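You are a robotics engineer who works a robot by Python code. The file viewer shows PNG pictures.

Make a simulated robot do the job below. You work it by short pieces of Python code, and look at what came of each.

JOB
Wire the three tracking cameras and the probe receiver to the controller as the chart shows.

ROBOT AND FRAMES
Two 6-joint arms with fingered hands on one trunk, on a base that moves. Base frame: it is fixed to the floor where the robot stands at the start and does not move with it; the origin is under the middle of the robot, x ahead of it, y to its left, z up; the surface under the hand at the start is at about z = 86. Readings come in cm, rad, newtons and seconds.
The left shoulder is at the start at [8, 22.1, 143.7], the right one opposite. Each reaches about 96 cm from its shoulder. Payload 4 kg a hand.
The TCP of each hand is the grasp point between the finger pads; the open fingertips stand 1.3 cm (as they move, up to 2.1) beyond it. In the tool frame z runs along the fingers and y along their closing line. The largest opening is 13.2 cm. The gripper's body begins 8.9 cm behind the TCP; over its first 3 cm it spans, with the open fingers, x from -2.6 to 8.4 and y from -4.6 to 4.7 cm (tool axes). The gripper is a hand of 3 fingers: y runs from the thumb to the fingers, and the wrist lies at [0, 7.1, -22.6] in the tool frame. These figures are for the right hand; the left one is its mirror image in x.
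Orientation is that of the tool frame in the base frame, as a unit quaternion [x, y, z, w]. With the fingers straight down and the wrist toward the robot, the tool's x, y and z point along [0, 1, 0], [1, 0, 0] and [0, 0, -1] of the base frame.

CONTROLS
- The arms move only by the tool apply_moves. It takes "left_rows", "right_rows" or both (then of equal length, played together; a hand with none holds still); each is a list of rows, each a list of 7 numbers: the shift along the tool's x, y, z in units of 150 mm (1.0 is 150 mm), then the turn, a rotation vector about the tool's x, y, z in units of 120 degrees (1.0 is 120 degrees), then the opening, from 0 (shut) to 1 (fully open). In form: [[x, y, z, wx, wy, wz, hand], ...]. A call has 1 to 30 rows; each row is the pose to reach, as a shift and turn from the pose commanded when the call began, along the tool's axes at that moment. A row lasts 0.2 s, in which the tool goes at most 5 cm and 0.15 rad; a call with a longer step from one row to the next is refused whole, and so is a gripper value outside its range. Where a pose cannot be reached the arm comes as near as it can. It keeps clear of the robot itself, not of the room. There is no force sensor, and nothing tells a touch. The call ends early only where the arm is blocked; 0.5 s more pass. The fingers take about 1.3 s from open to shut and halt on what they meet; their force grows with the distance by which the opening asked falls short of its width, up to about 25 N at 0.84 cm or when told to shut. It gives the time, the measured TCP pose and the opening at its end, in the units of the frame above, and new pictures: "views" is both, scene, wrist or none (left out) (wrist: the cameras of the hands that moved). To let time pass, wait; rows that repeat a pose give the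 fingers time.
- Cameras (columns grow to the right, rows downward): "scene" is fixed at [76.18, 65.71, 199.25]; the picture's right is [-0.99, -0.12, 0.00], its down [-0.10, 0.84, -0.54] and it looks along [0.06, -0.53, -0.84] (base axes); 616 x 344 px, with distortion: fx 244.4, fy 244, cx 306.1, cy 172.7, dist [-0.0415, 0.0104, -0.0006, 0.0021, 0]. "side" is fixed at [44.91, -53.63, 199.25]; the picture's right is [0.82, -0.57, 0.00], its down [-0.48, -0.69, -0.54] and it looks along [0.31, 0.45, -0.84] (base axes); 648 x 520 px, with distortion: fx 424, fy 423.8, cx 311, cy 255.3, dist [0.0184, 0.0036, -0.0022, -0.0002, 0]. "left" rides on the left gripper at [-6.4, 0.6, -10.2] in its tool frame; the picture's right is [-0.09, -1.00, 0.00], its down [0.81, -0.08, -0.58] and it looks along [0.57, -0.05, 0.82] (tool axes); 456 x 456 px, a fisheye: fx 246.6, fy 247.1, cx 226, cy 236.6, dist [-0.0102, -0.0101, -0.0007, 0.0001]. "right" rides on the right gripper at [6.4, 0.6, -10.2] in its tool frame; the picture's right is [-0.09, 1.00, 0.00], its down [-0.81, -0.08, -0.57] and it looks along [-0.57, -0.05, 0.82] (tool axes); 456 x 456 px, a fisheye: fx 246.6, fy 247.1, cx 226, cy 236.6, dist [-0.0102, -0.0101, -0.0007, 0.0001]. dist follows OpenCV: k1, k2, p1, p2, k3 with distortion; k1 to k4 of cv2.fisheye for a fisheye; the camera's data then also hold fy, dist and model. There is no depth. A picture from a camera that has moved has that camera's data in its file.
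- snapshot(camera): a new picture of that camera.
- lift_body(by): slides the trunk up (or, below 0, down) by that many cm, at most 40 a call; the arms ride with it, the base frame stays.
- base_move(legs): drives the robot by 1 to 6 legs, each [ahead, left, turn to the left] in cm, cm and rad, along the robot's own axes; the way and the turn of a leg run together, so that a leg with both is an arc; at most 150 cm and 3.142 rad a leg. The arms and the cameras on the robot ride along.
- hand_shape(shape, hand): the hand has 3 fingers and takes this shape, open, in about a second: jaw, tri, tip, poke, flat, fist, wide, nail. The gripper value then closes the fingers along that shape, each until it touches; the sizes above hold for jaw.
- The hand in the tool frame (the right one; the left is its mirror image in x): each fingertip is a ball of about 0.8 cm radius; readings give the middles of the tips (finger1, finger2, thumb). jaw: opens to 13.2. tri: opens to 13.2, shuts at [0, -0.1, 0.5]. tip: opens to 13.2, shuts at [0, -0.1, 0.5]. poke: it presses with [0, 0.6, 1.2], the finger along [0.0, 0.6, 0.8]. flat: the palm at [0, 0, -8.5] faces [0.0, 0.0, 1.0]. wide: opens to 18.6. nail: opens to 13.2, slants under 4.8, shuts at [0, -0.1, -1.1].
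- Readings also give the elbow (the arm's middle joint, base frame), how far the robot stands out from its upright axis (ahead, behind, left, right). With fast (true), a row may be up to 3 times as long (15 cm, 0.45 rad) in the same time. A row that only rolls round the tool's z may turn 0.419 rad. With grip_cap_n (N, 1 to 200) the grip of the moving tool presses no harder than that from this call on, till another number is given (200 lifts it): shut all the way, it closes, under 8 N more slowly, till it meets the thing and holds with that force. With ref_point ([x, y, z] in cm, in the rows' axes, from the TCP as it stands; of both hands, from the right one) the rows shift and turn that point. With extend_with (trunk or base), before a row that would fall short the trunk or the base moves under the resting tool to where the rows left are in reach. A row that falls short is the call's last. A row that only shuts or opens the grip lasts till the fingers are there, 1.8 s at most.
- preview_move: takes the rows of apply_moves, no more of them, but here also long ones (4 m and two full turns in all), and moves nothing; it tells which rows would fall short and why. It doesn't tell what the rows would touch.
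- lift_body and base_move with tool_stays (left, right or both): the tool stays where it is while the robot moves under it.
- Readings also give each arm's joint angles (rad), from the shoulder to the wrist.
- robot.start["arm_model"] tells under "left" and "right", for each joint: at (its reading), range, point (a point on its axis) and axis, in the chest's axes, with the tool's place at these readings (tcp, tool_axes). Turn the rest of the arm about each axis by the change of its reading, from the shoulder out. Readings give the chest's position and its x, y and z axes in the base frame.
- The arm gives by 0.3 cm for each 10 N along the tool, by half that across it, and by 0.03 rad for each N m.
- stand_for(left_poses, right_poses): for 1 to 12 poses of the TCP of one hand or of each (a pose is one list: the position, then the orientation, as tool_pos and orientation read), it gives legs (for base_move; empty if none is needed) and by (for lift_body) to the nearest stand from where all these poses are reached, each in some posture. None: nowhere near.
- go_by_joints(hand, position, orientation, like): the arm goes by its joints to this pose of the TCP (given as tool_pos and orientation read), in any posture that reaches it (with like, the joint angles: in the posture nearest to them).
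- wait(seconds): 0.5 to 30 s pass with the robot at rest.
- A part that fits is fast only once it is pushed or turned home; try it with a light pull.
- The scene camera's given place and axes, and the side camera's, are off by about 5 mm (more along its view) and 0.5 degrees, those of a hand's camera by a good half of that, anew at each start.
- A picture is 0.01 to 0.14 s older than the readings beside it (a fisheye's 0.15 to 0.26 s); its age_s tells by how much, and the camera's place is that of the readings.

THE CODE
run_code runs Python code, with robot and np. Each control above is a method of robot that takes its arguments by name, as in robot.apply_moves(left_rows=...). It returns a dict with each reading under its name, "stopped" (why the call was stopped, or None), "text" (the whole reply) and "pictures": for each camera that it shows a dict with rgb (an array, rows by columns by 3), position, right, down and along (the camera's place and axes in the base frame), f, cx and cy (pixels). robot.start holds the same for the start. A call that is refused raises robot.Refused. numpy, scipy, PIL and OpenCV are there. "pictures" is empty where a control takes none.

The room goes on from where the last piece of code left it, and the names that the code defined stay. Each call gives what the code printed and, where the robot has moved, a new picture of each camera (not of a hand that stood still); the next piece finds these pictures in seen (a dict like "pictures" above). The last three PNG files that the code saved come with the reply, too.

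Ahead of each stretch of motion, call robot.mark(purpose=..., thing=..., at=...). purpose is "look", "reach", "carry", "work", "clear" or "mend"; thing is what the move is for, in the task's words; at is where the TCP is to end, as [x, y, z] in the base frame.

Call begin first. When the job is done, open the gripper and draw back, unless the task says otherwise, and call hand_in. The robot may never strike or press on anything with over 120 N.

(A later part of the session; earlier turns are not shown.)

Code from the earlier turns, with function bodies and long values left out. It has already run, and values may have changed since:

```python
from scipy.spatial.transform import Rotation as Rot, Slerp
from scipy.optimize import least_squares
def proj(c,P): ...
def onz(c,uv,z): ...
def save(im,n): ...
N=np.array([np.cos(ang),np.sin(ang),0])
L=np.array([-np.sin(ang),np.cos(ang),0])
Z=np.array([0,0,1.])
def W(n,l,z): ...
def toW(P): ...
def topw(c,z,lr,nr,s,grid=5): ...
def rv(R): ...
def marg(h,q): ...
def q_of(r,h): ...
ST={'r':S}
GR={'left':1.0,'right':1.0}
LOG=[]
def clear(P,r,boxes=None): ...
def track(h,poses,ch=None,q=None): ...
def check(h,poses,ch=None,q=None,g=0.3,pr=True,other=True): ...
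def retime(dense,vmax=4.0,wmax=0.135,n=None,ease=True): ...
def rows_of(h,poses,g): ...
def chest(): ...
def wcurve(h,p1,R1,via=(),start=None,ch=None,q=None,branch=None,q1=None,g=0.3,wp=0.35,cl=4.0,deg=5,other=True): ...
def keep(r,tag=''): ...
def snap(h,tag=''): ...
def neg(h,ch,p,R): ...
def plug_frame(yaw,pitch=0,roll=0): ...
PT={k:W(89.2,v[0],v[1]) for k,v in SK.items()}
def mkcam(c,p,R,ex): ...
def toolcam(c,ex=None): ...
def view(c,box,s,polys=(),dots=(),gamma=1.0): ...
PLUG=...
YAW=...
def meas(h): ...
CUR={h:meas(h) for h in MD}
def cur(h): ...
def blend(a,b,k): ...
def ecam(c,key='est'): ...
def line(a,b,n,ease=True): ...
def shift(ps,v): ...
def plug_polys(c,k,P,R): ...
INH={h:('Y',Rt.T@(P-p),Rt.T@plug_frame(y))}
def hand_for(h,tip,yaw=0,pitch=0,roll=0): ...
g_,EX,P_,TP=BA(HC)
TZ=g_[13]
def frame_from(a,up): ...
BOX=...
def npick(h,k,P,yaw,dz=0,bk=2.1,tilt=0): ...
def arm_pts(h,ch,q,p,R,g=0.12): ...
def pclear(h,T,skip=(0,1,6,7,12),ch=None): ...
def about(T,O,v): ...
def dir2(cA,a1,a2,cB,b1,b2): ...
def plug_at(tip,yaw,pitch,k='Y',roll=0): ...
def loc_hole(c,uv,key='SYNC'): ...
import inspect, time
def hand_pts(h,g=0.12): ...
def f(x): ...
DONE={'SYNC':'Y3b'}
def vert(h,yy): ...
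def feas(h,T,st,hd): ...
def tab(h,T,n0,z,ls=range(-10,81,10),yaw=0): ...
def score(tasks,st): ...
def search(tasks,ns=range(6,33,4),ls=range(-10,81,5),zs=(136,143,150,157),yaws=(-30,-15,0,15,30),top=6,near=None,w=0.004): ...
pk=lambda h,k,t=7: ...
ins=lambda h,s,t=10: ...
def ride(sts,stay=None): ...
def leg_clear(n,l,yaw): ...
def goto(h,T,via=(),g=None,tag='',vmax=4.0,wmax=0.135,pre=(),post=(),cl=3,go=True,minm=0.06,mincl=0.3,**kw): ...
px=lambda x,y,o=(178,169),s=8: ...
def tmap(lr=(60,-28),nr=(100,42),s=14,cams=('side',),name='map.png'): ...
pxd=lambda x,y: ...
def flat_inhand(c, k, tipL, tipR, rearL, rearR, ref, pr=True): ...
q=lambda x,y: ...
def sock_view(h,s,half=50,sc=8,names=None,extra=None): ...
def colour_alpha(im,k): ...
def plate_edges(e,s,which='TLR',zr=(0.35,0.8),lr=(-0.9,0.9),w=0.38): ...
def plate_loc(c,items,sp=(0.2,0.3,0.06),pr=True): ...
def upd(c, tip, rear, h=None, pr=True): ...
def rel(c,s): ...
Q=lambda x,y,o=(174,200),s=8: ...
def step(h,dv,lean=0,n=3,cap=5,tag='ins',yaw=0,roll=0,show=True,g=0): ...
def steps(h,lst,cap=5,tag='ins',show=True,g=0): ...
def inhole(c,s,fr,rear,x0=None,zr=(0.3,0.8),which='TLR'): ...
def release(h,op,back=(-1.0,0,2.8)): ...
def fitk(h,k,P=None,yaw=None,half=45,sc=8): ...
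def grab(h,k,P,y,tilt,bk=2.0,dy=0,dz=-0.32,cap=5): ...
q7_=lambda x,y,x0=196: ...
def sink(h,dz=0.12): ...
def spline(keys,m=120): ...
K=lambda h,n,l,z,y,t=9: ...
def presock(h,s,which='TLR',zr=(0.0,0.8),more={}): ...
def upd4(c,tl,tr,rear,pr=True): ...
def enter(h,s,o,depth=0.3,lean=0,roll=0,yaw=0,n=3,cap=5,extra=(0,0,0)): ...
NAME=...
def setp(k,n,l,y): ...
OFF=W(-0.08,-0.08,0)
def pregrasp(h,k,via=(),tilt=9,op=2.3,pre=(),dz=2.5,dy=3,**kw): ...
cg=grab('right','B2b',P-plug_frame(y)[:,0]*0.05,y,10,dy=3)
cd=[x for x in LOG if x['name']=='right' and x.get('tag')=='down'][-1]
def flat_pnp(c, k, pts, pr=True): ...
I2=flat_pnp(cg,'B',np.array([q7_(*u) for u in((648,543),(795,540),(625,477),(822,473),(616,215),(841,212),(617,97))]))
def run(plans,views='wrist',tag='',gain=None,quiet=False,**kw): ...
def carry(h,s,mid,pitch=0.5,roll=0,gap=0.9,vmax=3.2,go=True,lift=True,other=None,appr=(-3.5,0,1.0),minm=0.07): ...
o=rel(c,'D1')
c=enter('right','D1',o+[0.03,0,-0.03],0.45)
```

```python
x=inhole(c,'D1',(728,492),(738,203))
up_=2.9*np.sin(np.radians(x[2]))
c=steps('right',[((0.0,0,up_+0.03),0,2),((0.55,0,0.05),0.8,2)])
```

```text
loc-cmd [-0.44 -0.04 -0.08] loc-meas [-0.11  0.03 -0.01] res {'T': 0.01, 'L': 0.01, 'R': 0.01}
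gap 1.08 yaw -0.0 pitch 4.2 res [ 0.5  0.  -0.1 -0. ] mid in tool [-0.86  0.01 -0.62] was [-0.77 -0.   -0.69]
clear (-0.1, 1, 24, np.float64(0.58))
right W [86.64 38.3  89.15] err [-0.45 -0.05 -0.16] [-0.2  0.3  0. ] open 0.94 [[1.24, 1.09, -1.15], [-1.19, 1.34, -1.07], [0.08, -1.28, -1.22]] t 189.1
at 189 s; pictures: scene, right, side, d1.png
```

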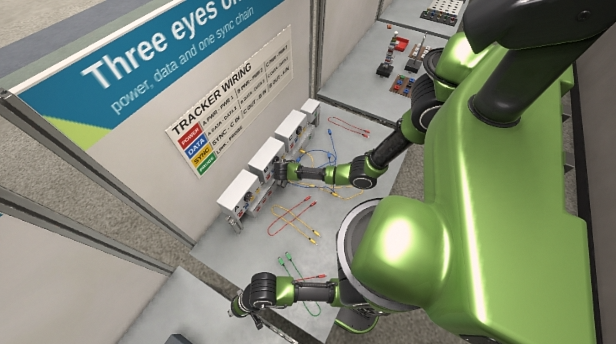

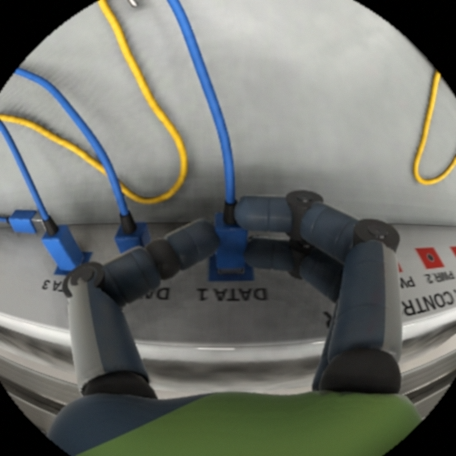

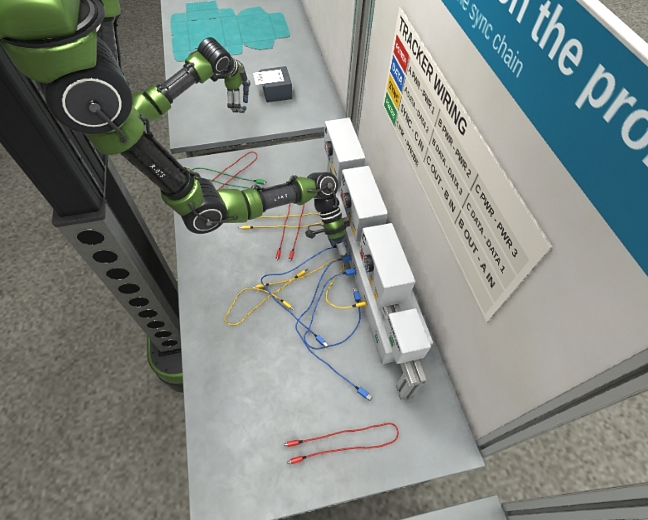

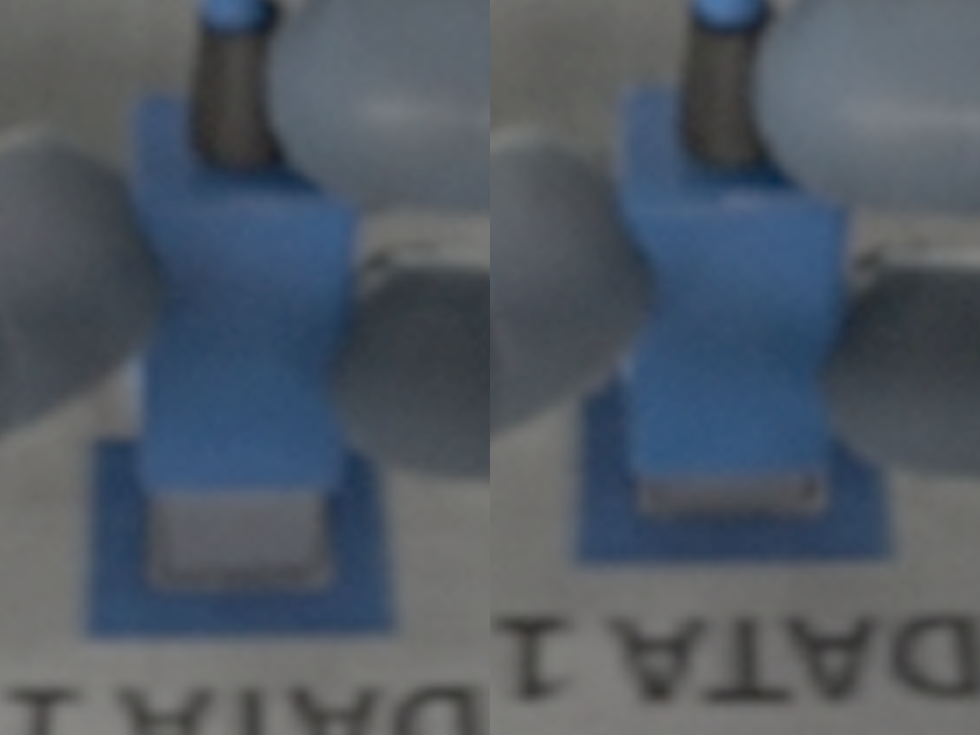

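```python
robot.mark(purpose='work',thing='press home and light pull, DATA 1',at=(cur('right')[0]-0.3*N).tolist())
c=steps('right',[((0.75,0,0.15),1.5,3),((0,0,0),0,2),((-1.05,0,-0.15),0,3)])
```

```text
clear (0.5, 1, 24, np.float64(0.6))
right W [87.03 38.33 89.38] err [ 0.22 -0.01  0.07] [-0.  -0.1 -0. ] open 0.86 [[1.24, 1.09, -1.15], [-1.21, 1.38, -0.99], [0.08, -1.28, -1.22]] t 191.3
at 191 s; pictures: scene, right, side, d1.png
```

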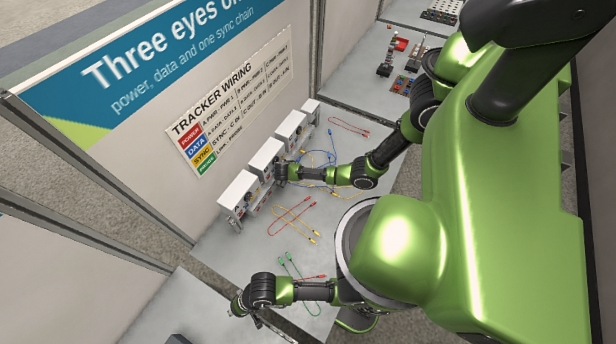

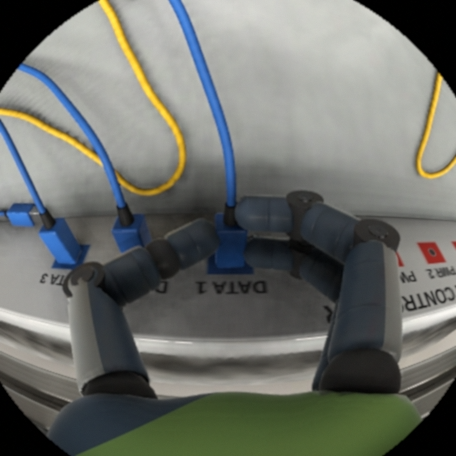

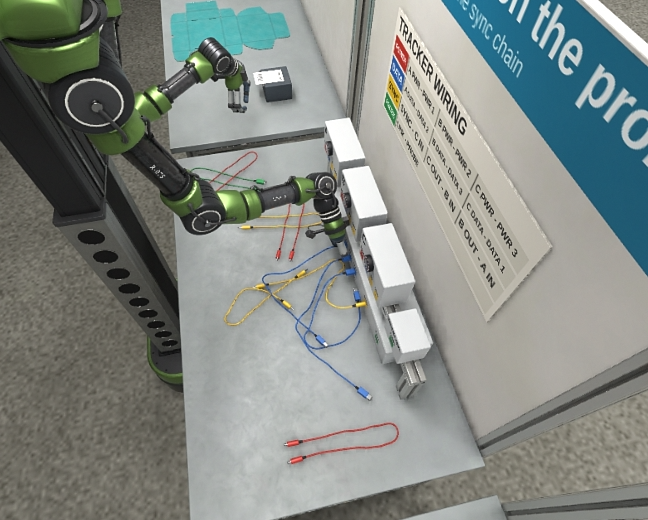

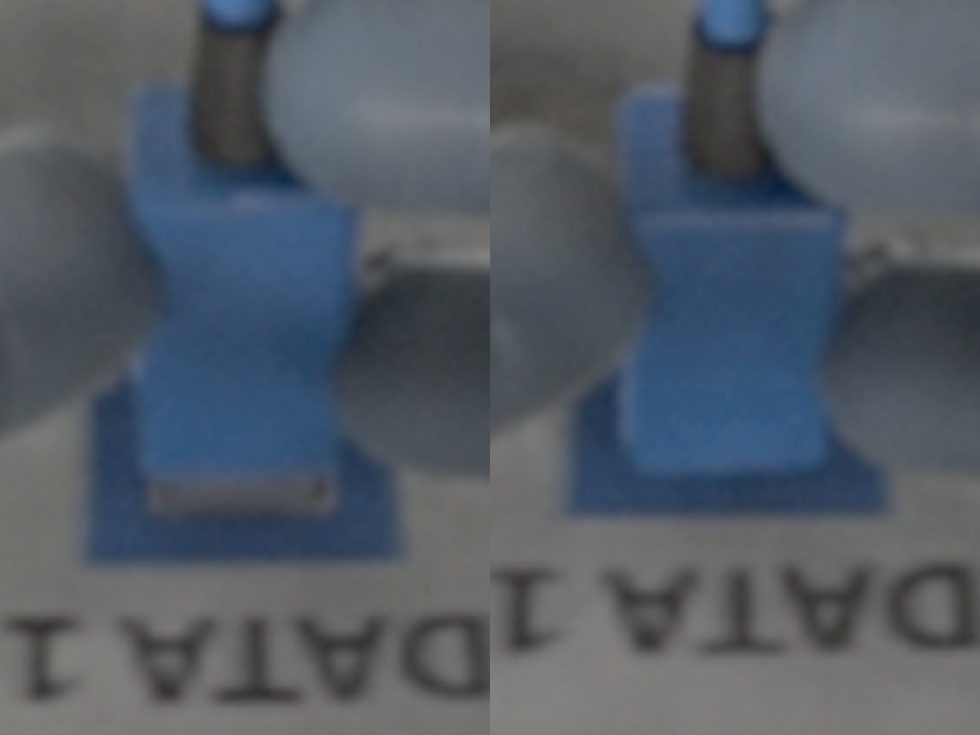

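```python
DONE['D1']='B2b'
def pvok(h,ps):
    idx=np.unique(np.linspace(0,len(ps)-1,min(len(ps),30)).round().astype(int)); t=robot.preview_move(**{h+'_rows':rows_of(h,[ps[i] for i in idx],GR[h])})['text']; l=t.split('\n')[0]; print('preview:',l[:300]); return l
for k_ in ('R1a','R1b','R2a','R2b','R3a','R3b'): PT[k_][2]=TZ+0.565
T=shift(npick('right','R',PT['R1b'],YAW['R1b'],2.5,2.0,9),-OFF); T0=cur('right'); up=[shift(T0,W(-0.4,0,1.1)),shift(T0,W(-1,0,2.8))]
ps=goto('right',T,via=[W(76,42,98),W(55,64,98)],pre=up,go=False); pvok('right',ps); print(q_of(ST['r'],'right'))
```

```text
right {'n': 25, 'marg': np.float64(0.18), 'at': 12, 'jstep': np.float64(0.2), 'clear': (0.6, 5, 25), 'cat': 1, 'other': np.float64(9.4), 'qend': [-1.13, 0.02, 1.39, 0.72, -1.26, 1.93]}
NOT RUN [[86.0, 38.0, 90.0], [85.0, 39.0, 92.0], [83.0, 40.0, 93.0], [80.0, 42.0, 94.0], [76.0, 45.0, 95.0], [72.0, 48.0, 96.0], [68.0, 52.0, 96.0], [63.0, 56.0, 95.0], [59.0, 60.0, 94.0], [55.0, 64.0, 93.0], [52.0, 67.0, 92.0], [50.0, 70.0, 90.0], [49.0, 70.0, 88.0]]
preview: every row is in reach
[-0.284  0.175  1.216 -0.738 -1.403 -1.173]
at 191 s; pictures: scene, side
```

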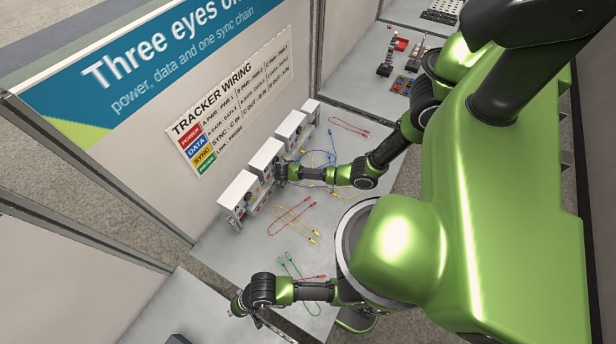

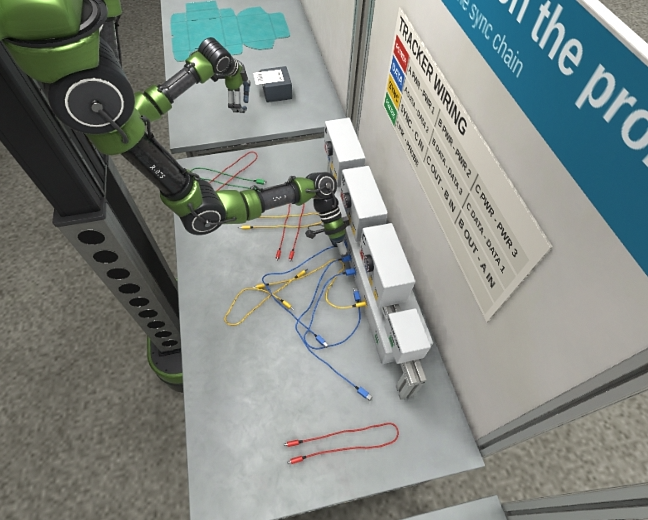

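```python
up=release('right',2.1,back=(-1.5,0,2.8))
P,y=pregrasp('right','R1b',via=[W(76,42,98),W(55,64,98)],pre=up,tilt=6,op=1.9)
```

```text
right W [86.89 38.36 89.32] err [0.08 0.01 0.01] [-0.1 -0.   0.1] open 2.22  t 192.3
right {'n': 25, 'marg': np.float64(0.18), 'at': 12, 'jstep': np.float64(0.2), 'clear': (0.9, 5, 25), 'cat': 1, 'other': np.float64(9.4), 'qend': [-1.15, 0.0, 1.42, 0.71, -1.25, 1.88]}
right W [49.3  70.68 88.45] err [0.07 0.24 0.01] [-0.1 -0.1 -0.3] open 1.96  t 198.2
plug moved by [-0.2  -0.16] yaw -142.5 rms 0.218 1013
crop origin 185 171 scale 8
at 198 s; pictures: scene, right, side, d1.png
```

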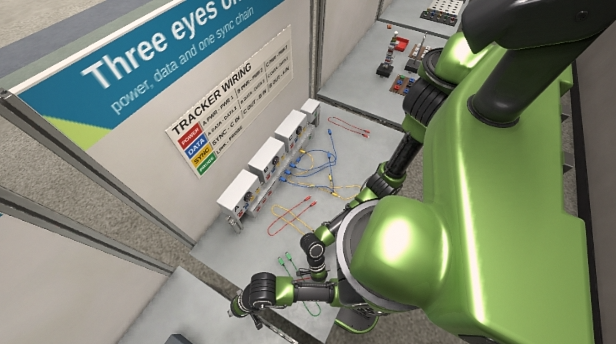

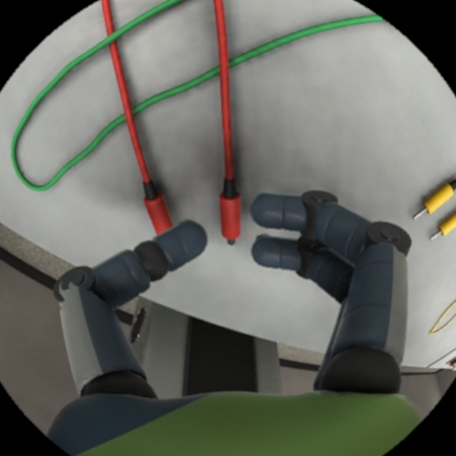

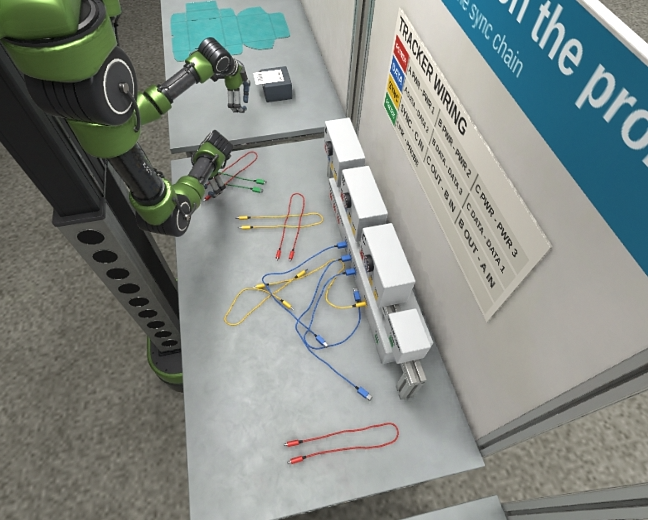

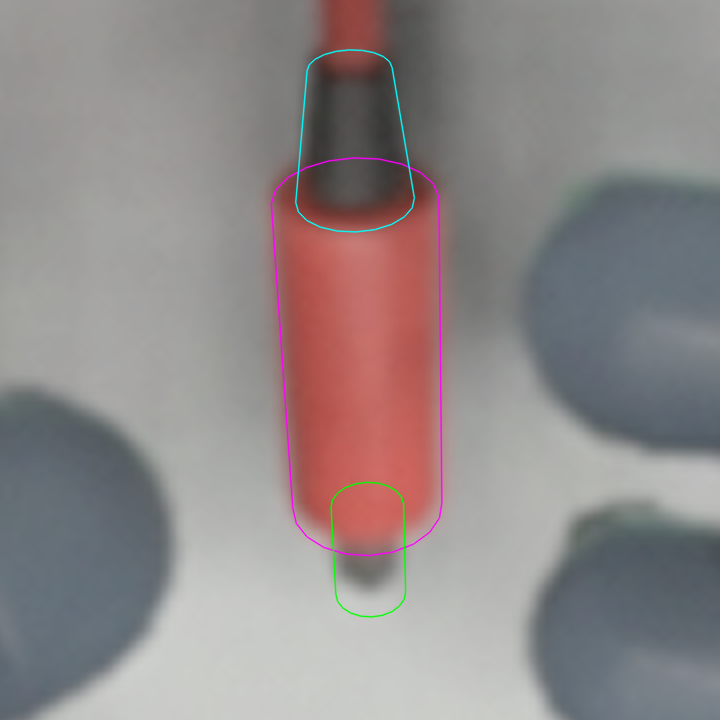

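```python
c=ST['right']; e=ecam(c,'est'); cl1=[x for x in LOG if x['name']=='left' and 'loc' in x][-1]; cl0=[x for x in LOG if x['name']=='left' and x.get('tag')=='preD2'][-1]
save(np.hstack([topw(e,TZ+0.4,(90,64),(70,40),24),topw(ecam(cl1,'loc'),TZ+0.4,(90,64),(70,40),24),topw(ecam(cl0,'est'),TZ+0.4,(90,64),(70,40),24)]),'d1.png')
```

```text
at 198 s; pictures: d1.png
```

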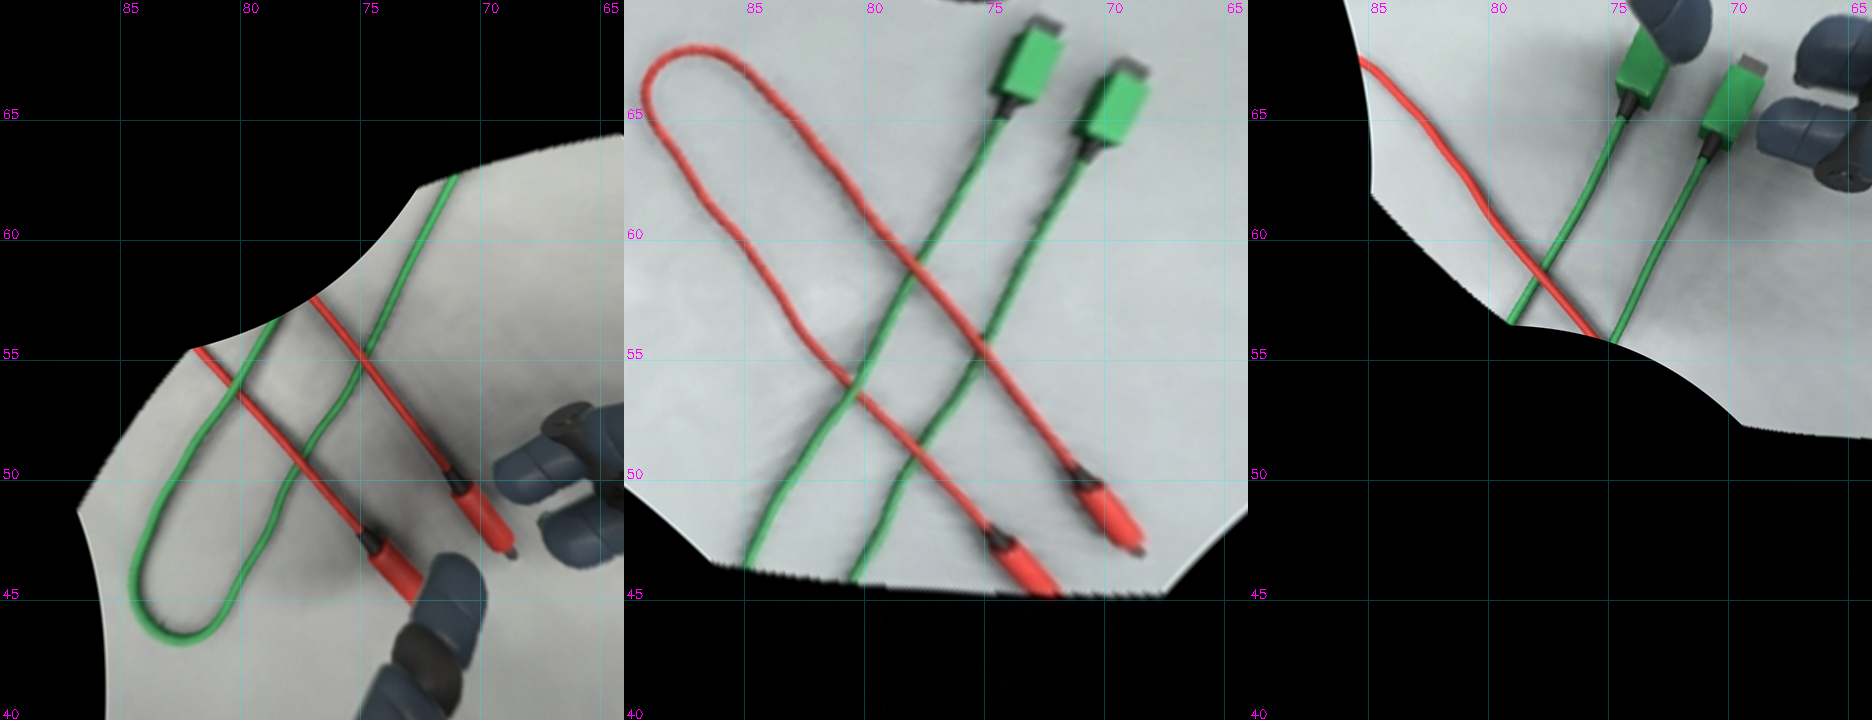

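```python
PLUG['R'].update(Lb=2.6,pin=0.9,pw=0.5,pt=0.5)
cg=grab('right','R1b',P-plug_frame(y)[:,0]*0.07,y,6,dy=3)
```

```text
0.72
right W [49.34 70.35 85.96] err [ 0.22 -0.    0.2 ] [-0.  -0.1  0. ] open 1.96  t 199.3
right W [49.29 70.38 85.91] err [0.17 0.03 0.16] [ 0. -0. -0.] open 0.25 [[1.13, 1.12, -1.08], [-1.14, 1.14, -0.9], [0.02, -1.19, -1.15]] t 200.2
at 200 s; pictures: scene, right, side, d1.png
```

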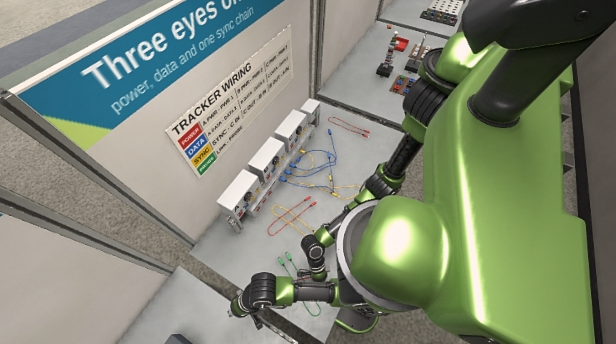

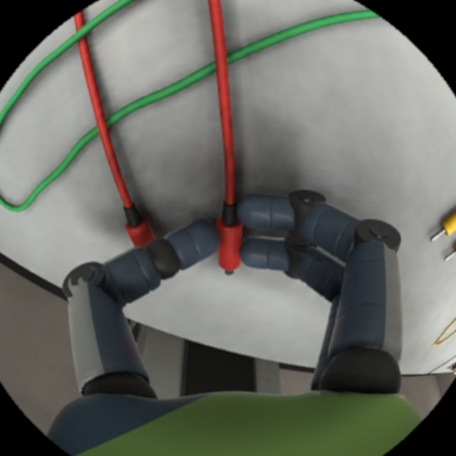

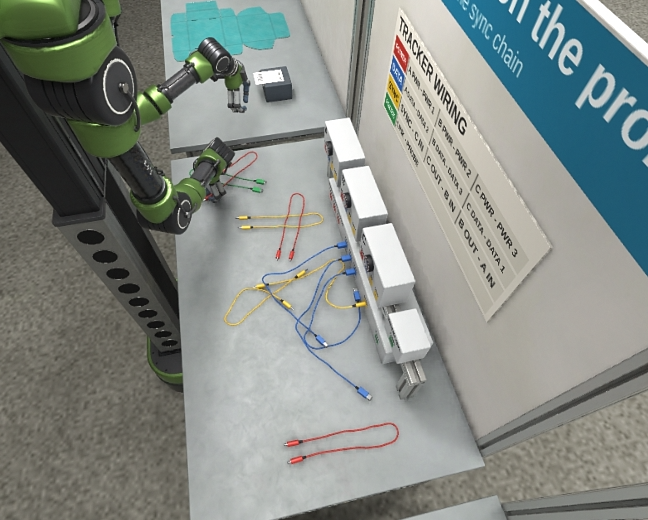

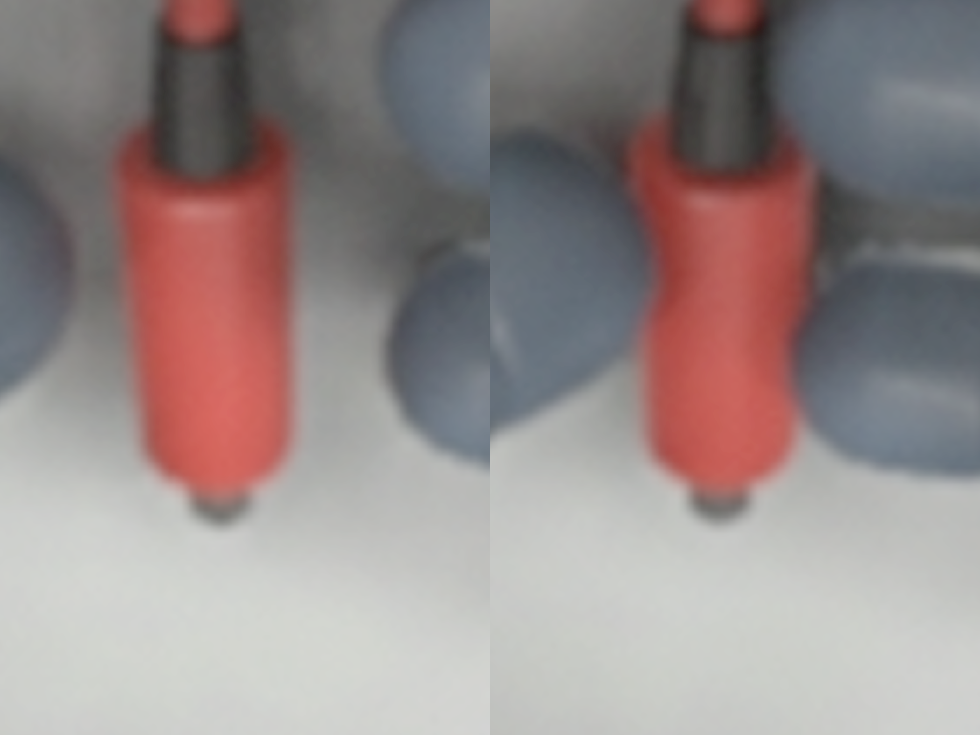

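```python
def feat_pts(k):
    d=PLUG[k]; a=d['Lb']/2
    return np.array([[a+d['pin']-d['pw']/2,0,0],[-a,0,0.33]]) if d['round'] else np.array([[a+d['pin'],0,d['pt']/2],[-a,0,d['t']/2-0.03]])
def tipfix(k,tip): return np.array(tip,float)-([0,PLUG[k]['pw']/2*18.3] if PLUG[k]['round'] else 0)
def round_inhand(c,k,tip,rear,dz=0):
    d=PLUG[k]; pg,Rg=c['meas']; e=mkcam(c,pg,Rg,EX[c['name']]); A=onz(e,tipfix(k,tip),TZ+dz+d['t']/2); B=onz(e,rear,TZ+dz+d['t']/2+0.33); v=A-B; v[2]=0; Rw=frame_from(v,Z); F=feat_pts(k)
    P=A-Rw@F[0]; print('len %.2f of %.2f'%(np.linalg.norm(v),F[0,0]-F[1,0]),'mid',(Rg.T@(P-pg)).round(2),'dir',(Rg.T@Rw[:,0]).round(3)); return k,Rg.T@(P-pg),Rg.T@Rw
def upd(c,tip,rear,h=None,pr=True):
    h=h or c['name']; k,Pt,Rp=INH[h]; t=toolcam(c); F=feat_pts(k); tip=tipfix(k,tip); s0=-Pt[0]/Rp[0,0]; G=Pt+Rp[:,0]*s0
    def f(x):
        R=Rp@Rot.from_euler('ZY',[x[2],-x[3]],degrees=True).as_matrix(); return G+Rp[:,0]*x[0]+Rp[:,1]*x[1]-R[:,0]*s0,R
    def res(x):
        P,R=f(x); return np.r_[((proj(t,F@R.T+P)-[tip,rear])/[[.2,.2],[.3,.4]]).ravel(),x/[.15,.2,5,4]]
    x=least_squares(res,np.zeros(4)).x; INH[h]=(k,*f(x))
    if pr: print('in hand: fwd %.2f left %.2f yaw %.1f pitch %.1f'%tuple(x))
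INH['right']=round_inhand(cg,'R',q7_(718,523),q7_(722,181))
T0=cur('right'); r=run({'right':([shift(T0,-Z*0.25)]*2,0)},tag='press',grip_cap_n=5); cp=ST['right']
save(np.hstack([view(x,(196,200,266,305),7,gamma=0.6) for x in (cg,cp)]),'d2.png')
carry('right','P1',[K('right',52,73,93,-135,6),K('right',62,73,97,-90,5),K('right',72,66,96,-35,5)],pitch=2,go=False)
```

```text
len 3.31 of 3.25 mid [-0.76 -0.06 -0.72] dir [-0.99  -0.095  0.104]
right W [49.31 70.39 85.86] err [0.19 0.03 0.35] [-0.  -0.1 -0. ] open 0.47 [[1.26, 1.01, -1.08], [-1.24, 1.01, -1.03], [-0.02, -1.13, -1.27]] t 200.7
right {'n': 31, 'marg': np.float64(-0.17), 'at': 19, 'jstep': np.float64(0.15), 'clear': (0.2, 6, 35), 'cat': 30, 'other': np.float64(3.3), 'qend': [-0.66, 0.53, 0.68, -0.64, -1.55, -0.82]}
at face (-0.5, 6, 35, np.float64(0.49)) lean 7.9
NOT RUN [([49.0, 70.0, 86.0], 0.72), ([49.0, 70.0, 88.0], 0.72), ([50.0, 72.0, 90.0], 0.7), ([54.0, 74.0, 93.0], 0.49), ([57.0, 74.0, 95.0], 0.32), ([59.0, 74.0, 95.0], 0.18), ([62.0, 73.0, 96.0], 0.05), ([64.0, 72.0, 96.0], -0.05), ([66.0, 71.0, 96.0], -0.12), ([69.0, 69.0, 96.0], -0.16), ([71.0, 67.0, 95.0], -0.16), ([73.0, 65.0, 94.0], -0.11), ([75.0, 63.0, 93.0], -0.01), ([78.0, 61.0, 92.0], 0.14), ([83.0, 58.0, 90.0], 0.36), ([86.0, 58.0, 89.0], 0.46)]
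at 201 s; pictures: scene, side, d2.png
```

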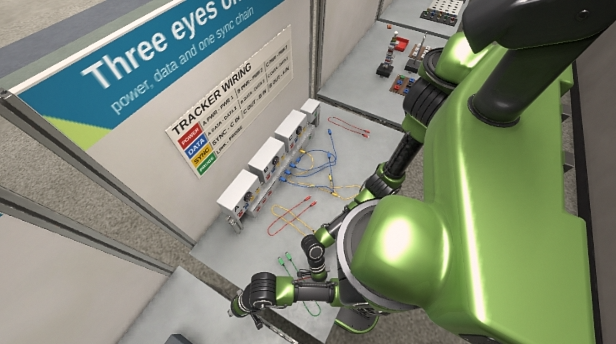

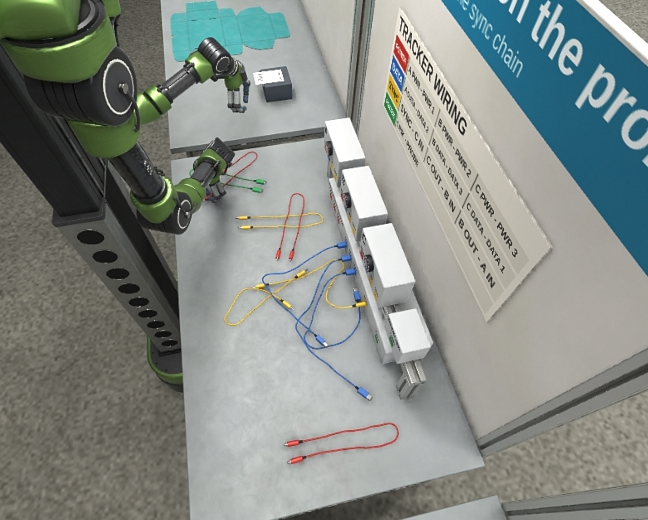

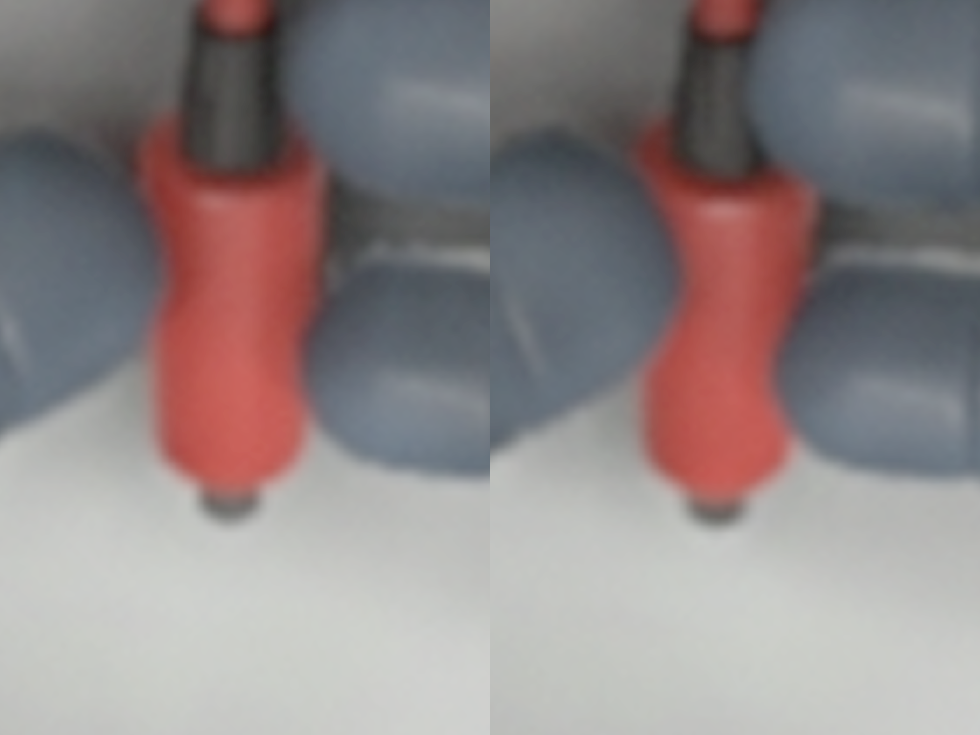

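```python
INH['right']=round_inhand(cp,'R',q7_(716,527),q7_(724,184),dz=0.03)
def scanroll(h,s,rolls,p0=2,p1=5):
    k=INH[h][0]
    for ro in rolls: print(ro,pclear(h,hand_for(h,PT[s],0,p0,ro)),pclear(h,hand_for(h,PT[s]+N*PLUG[k]['pin'],0,p1,ro)))
scanroll('right','P1',(-20,-12,0,10,20,30))
def carry2(h,s,via,pitch=0.5,roll=0,gap=0.9,vmax=3.2,go=True,lift=True,appr=(-3.0,0,0.8),minm=0.07,cl=4,wp=0.35,pre_=None):
    S=PT[s]; Tp=hand_for(h,S-gap*N-OFF,0,pitch,roll); T0=cur(h); pre=([shift(T0,Z*0.8*i) for i in (1,2,3)] if lift else []) if pre_ is None else pre_; Ta=shift(Tp,W(*appr))
    dn=wcurve(h,*Ta,via=via,start=pre[-1] if pre else None,q1=neg(h,chest(),*Ta),g=0.1,cl=cl,wp=wp)
    ps=pre+retime(dn+line(Ta,Tp,10,False),vmax,0.11); d=check(h,ps,g=0.1); print('at face',pclear(h,shift(Tp,gap*N)),'lean %.1f'%np.degrees(np.arcsin(Tp[1][:,2]@N)))
    if not(go and d and d['marg']>minm and d['clear'][0]>0.1 and d['other']>1.5 and d['jstep']<0.4):
        if d: print('NOT RUN',[(toW(p[0]).round(0).tolist(),float(round(marg(h,q),2))) for p,q in zip(ps[::2],track(h,ps)[::2])])
        return False
    robot.mark(purpose='carry',thing={'B':'blue data plug','R':'red power plug','Y':'yellow sync plug','G':'green probe plug'}[INH[h][0]]+' to '+NAME[s],at=Tp[0].tolist())
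    r=run({h:(ps,0)},tag='pre'+s,grip_cap_n=5); return not r['bad']
carry2('right','P1',[W(56,76,100),W(72,70,99)],pitch=2,roll=15,go=False)
```

```text
len 3.30 of 3.25 mid [-0.71 -0.06 -0.81] dir [-0.989 -0.103  0.103]
Traceback (most recent call last):
  File "code154", line 4, in scanroll
    for ro in rolls: print(ro,pclear(h,hand_for(h,PT[s],0,p0,ro)),pclear(h,hand_for(h,PT[s]+N*PLUG[k]['pin'],0,p1,ro)))
                              ~~~~~~^^^^^^^^^^^^^^^^^^^^^^^^^^^^^
  File "code69", line 7, in pclear
    ch=ch or chest(); q=neg(h,ch,*T); P,r=arm_pts(h,ch,q,*T,0.03); m=np.ones(len(r),bool); m[list(skip)]=False; c=clear(P[m],r[m],BOX[:-1]); return c[0],c[1],int(np.nonzero(m)[0][c[2]]),round(marg(h,q),2)
                                          ~~~~~~~^^^^^^^^^^^^^^^^
  File "code69", line 3, in arm_pts
    hp,hr=hand_pts(h,g); hr=hr.copy(); hr[-1]=4.1; _,_,A,Pp=fk(h,q,True); Pp=Pp@ch[1].T+ch[0]; a6=ch[1]@A[4]; w=p+R@WR
                                                            ~~^^^^^^^^^^
  File "code6", line 15, in fk
    Ri=rodr(m['ax'][i],q[i]-m['q0'][i]); ti=m['pt'][i]-Ri@m['pt'][i]
                       ~^^^
TypeError: 'NoneType' object is not subscriptable
at 201 s; pictures: none, as the robot has not moved
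```

```python
def pclear(h,T,skip=(0,1,6,7,12),ch=None):
    ch=ch or chest(); q=neg(h,ch,*T)
    if q is None: return None
    P,r=arm_pts(h,ch,q,*T,0.03); m=np.ones(len(r),bool); m[list(skip)]=False; c=clear(P[m],r[m],BOX[:-1]); return c[0],c[1],int(np.nonzero(m)[0][c[2]]),float(round(min(marg(h,q),q[2]-0.3),2))
scanroll('right','P1',(-12,-6,0,10,20,30))
def carry2(h,s,via,pitch=0.5,roll=0,gap=0.9,vmax=3.2,go=True,lift=True,appr=(-3.0,0,0.8),minm=0.07,cl=4,wp=0.35,pre_=None):
    S=PT[s]; Tp=hand_for(h,S-gap*N-OFF,0,pitch,roll); T0=cur(h); pre=([shift(T0,Z*0.8*i) for i in (1,2,3)] if lift else []) if pre_ is None else pre_; Ta=shift(Tp,W(*appr))
    dn=wcurve(h,*Ta,via=via,start=pre[-1] if pre else None,q1=neg(h,chest(),*Ta),g=0.1,cl=cl,wp=wp)
    ps=pre+retime(dn+line(Ta,Tp,10,False),vmax,0.11); d=check(h,ps,g=0.1); print('at face',pclear(h,shift(Tp,gap*N)),'lean %.1f'%np.degrees(np.arcsin(Tp[1][:,2]@N)))
    if not(go and d and d['marg']>minm and d['clear'][0]>0.1 and d['other']>1.5 and d['jstep']<0.4):
        if d: print('NOT RUN',[(toW(p[0]).round(0).tolist(),float(round(marg(h,q),2))) for p,q in zip(ps[::2],track(h,ps)[::2])])
        return False
    robot.mark(purpose='carry',thing={'B':'blue data plug','R':'red power plug','Y':'yellow sync plug','G':'green probe plug'}[INH[h][0]]+' to '+NAME[s],at=Tp[0].tolist())
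    r=run({h:(ps,0)},tag='pre'+s,grip_cap_n=5); return not r['bad']
carry2('right','P1',[W(56,76,100),W(72,70,99)],pitch=2,roll=15,go=False)
```

```text
-12 None None
-6 None None
0 (-0.5, 6, 35, 0.32) (-0.5, 6, 35, 0.3)
10 (0.0, 1, 24, 0.54) (-0.3, 1, 24, 0.55)
20 (0.1, 1, 24, 0.63) (-0.2, 1, 24, 0.68)
30 (0.2, 1, 25, 0.73) (-0.1, 1, 25, 0.75)
right {'n': 31, 'marg': np.float64(0.18), 'at': 18, 'jstep': np.float64(0.14), 'clear': (0.3, 8, 0), 'cat': 0, 'other': np.float64(6.5), 'qend': [-0.57, 0.36, 0.97, -0.46, -1.44, -0.95]}
at face (-0.1, 1, 24, 0.59) lean 7.8
NOT RUN [([49.0, 70.0, 86.0], 0.72), ([49.0, 70.0, 88.0], 0.72), ([50.0, 71.0, 89.0], 0.71), ([52.0, 72.0, 91.0], 0.59), ([54.0, 72.0, 93.0], 0.48), ([56.0, 73.0, 95.0], 0.38), ([59.0, 72.0, 96.0], 0.3), ([62.0, 72.0, 96.0], 0.24), ([65.0, 71.0, 97.0], 0.19), ([68.0, 70.0, 96.0], 0.18), ([71.0, 68.0, 96.0], 0.19), ([74.0, 66.0, 94.0], 0.23), ([78.0, 64.0, 93.0], 0.29), ([80.0, 61.0, 91.0], 0.38), ([83.0, 59.0, 90.0], 0.49), ([86.0, 59.0, 89.0], 0.57)]
at 201 s; pictures: none, as the robot has not moved
```

```python
OFF=W(-0.05,-0.05,-0.08)
if carry2('right','P1',[W(56,76,100),W(72,70,99)],pitch=2,roll=20): c=presock('right','P1')
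```

```text
right {'n': 30, 'marg': np.float64(0.18), 'at': 17, 'jstep': np.float64(0.15), 'clear': (0.3, 8, 0), 'cat': 0, 'other': np.float64(6.8), 'qend': [-0.53, 0.33, 1.03, -0.39, -1.39, -0.99]}
at face (-0.0, 1, 24, 0.63) lean 7.8
right W [85.76 58.48 88.99] err [ 0.14 -0.27 -0.02] [ 0.1  0.2 -0.1] open 0.35 [[1.2, 1.04, -1.0], [-1.24, 1.01, -1.03], [-0.02, -1.13, -1.27]] t 207.5
loc-cmd [-0.02 -0.09 -0.09] loc-meas [-0.09  0.04 -0.08] res {'T': 0.0, 'L': 0.0, 'R': 0.0}
tip-socket [-0.8  -0.19 -0.03] yaw -0.1 pitch 1.8 roll 20.1 lean 7.7
at 208 s; pictures: scene, right, side, d1.png
```

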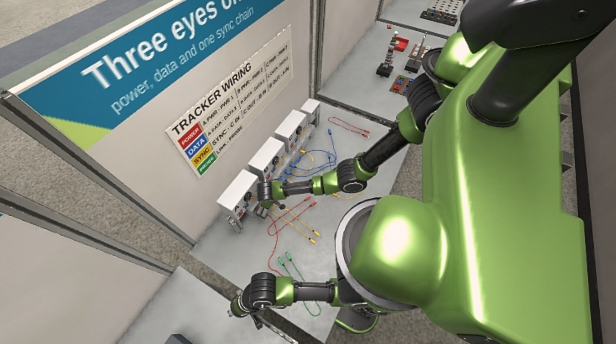

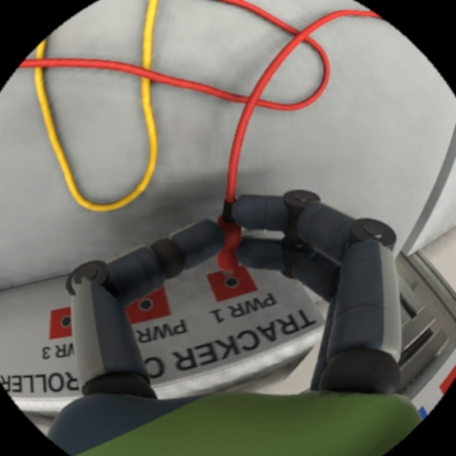

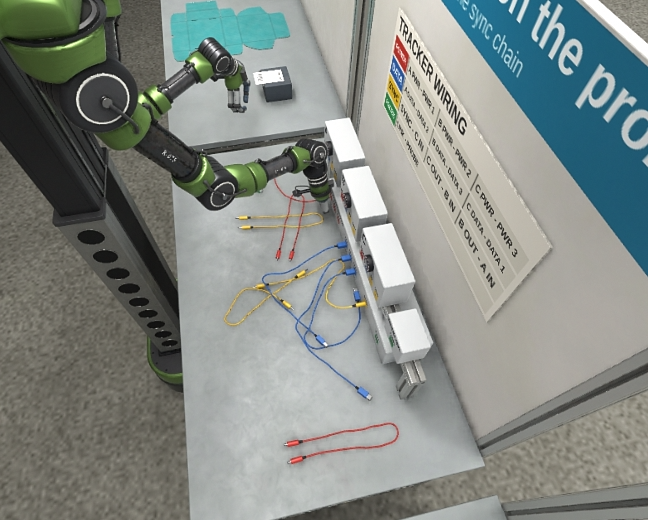

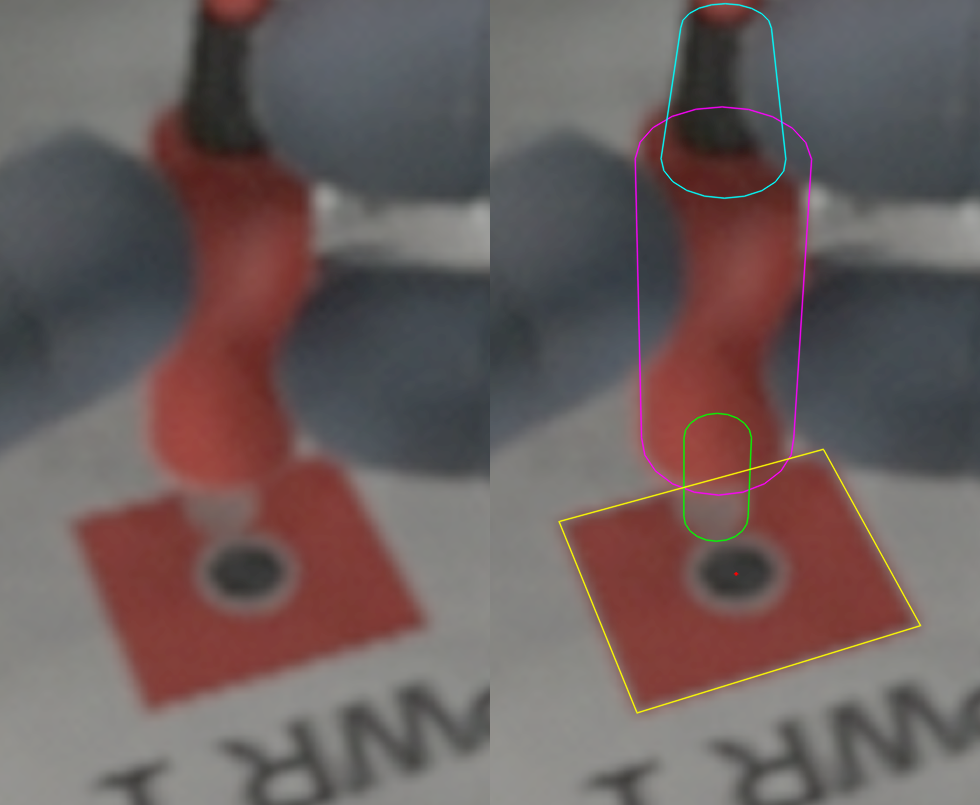

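```python
upd(c,q7_(220,539),q7_(227,158)); o=rel(c,'P1'); print(INH['right'][1])
k,Pt,Rp=INH['right']; save(view(c,(196,200,266,315),7,gamma=0.6,polys=plug_polys(toolcam(c),k,Pt,Rp)),'d1.png')
```

```text
in hand: fwd -0.17 left -0.05 yaw -0.1 pitch 6.1
tip-socket [-0.99 -0.34  0.24] yaw -2.3 pitch 7.5 roll 20.1 lean 7.7
[-0.54185959 -0.08769573 -0.90386872]
at 208 s; pictures: d1.png
```

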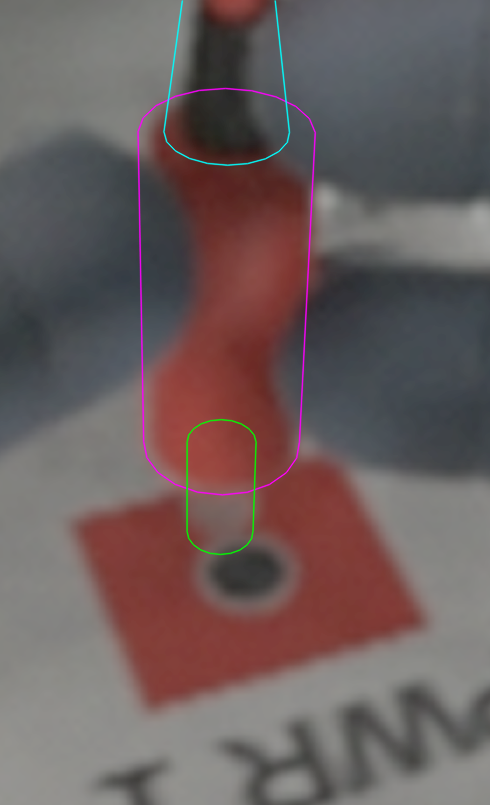

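```python
sink('right',0.17); o=rel(c,'P1')
def enter2(h,s,o,depth=0.3,lean=0,fwd=0.2,more=0.05,n=3,cap=5,dl=0.5):
    T0=cur(h); k,Pt,Rp=INH[h]; d=PLUG[k]; tipT=Pt+Rp[:,0]*(d['Lb']/2+d['pin']); Tr=about(T0,T0[0]+T0[1]@tipT,-lean*L)
    gap=-o[0]; Ta=shift(Tr,W(max(gap-0.25,0),-o[1],-o[2])); Tb=shift(Tr,W(gap+depth,-o[1],-o[2]))
    Gt=Pt-Rp[:,0]*Pt[0]/Rp[0,0]; Rm=Tr[1]@T0[1].T@ST[h]['loc'][1]; v=toW(Rm@(tipT-Gt)); print('grip off axis',(-v[1:]).round(2))
    Tc=shift(about(Tb,Tb[0]+Tb[1]@Gt,-dl*L),W(fwd,v[1],v[2]+more))
    robot.mark(purpose='work',thing={'B':'blue data plug','R':'red power plug','Y':'yellow sync plug','G':'green probe plug'}[k]+' into '+NAME[s],at=Tc[0].tolist())
    ps=line(T0,Ta,n-1,False)+line(Ta,Tb,2,False)+line(Tb,Tc,3,False); print('clear',pclear(h,Tb),pclear(h,Tc)); c0=ST[h]; r=run({h:(ps,0)},tag='ins',grip_cap_n=cap); c=ST[h]; x0=196 if h=='right' else 190
    save(np.hstack([view(x,(x0,200,x0+70,305),7,gamma=0.6) for x in (c0,c)]),'d1.png'); return c
c=enter2('right','P1',o,0.3)
```

```text
tip-socket [-0.85 -0.28  0.1 ] yaw -2.3 pitch 7.5 roll 20.1 lean 7.7
grip off axis [ 0.11 -0.37]
clear (-0.3, 1, 25, 0.63) (-0.5, 1, 24, 0.63)
right W [86.54 58.75 89.03] err [-0.5  -0.04 -0.3 ] [-0.4  0.2  0.2] open 0.26 [[1.2, 1.04, -1.0], [-1.24, 1.01, -1.03], [-0.03, -1.01, -1.28]] t 209.4
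at 210 s; pictures: scene, right, side, d1.png
```

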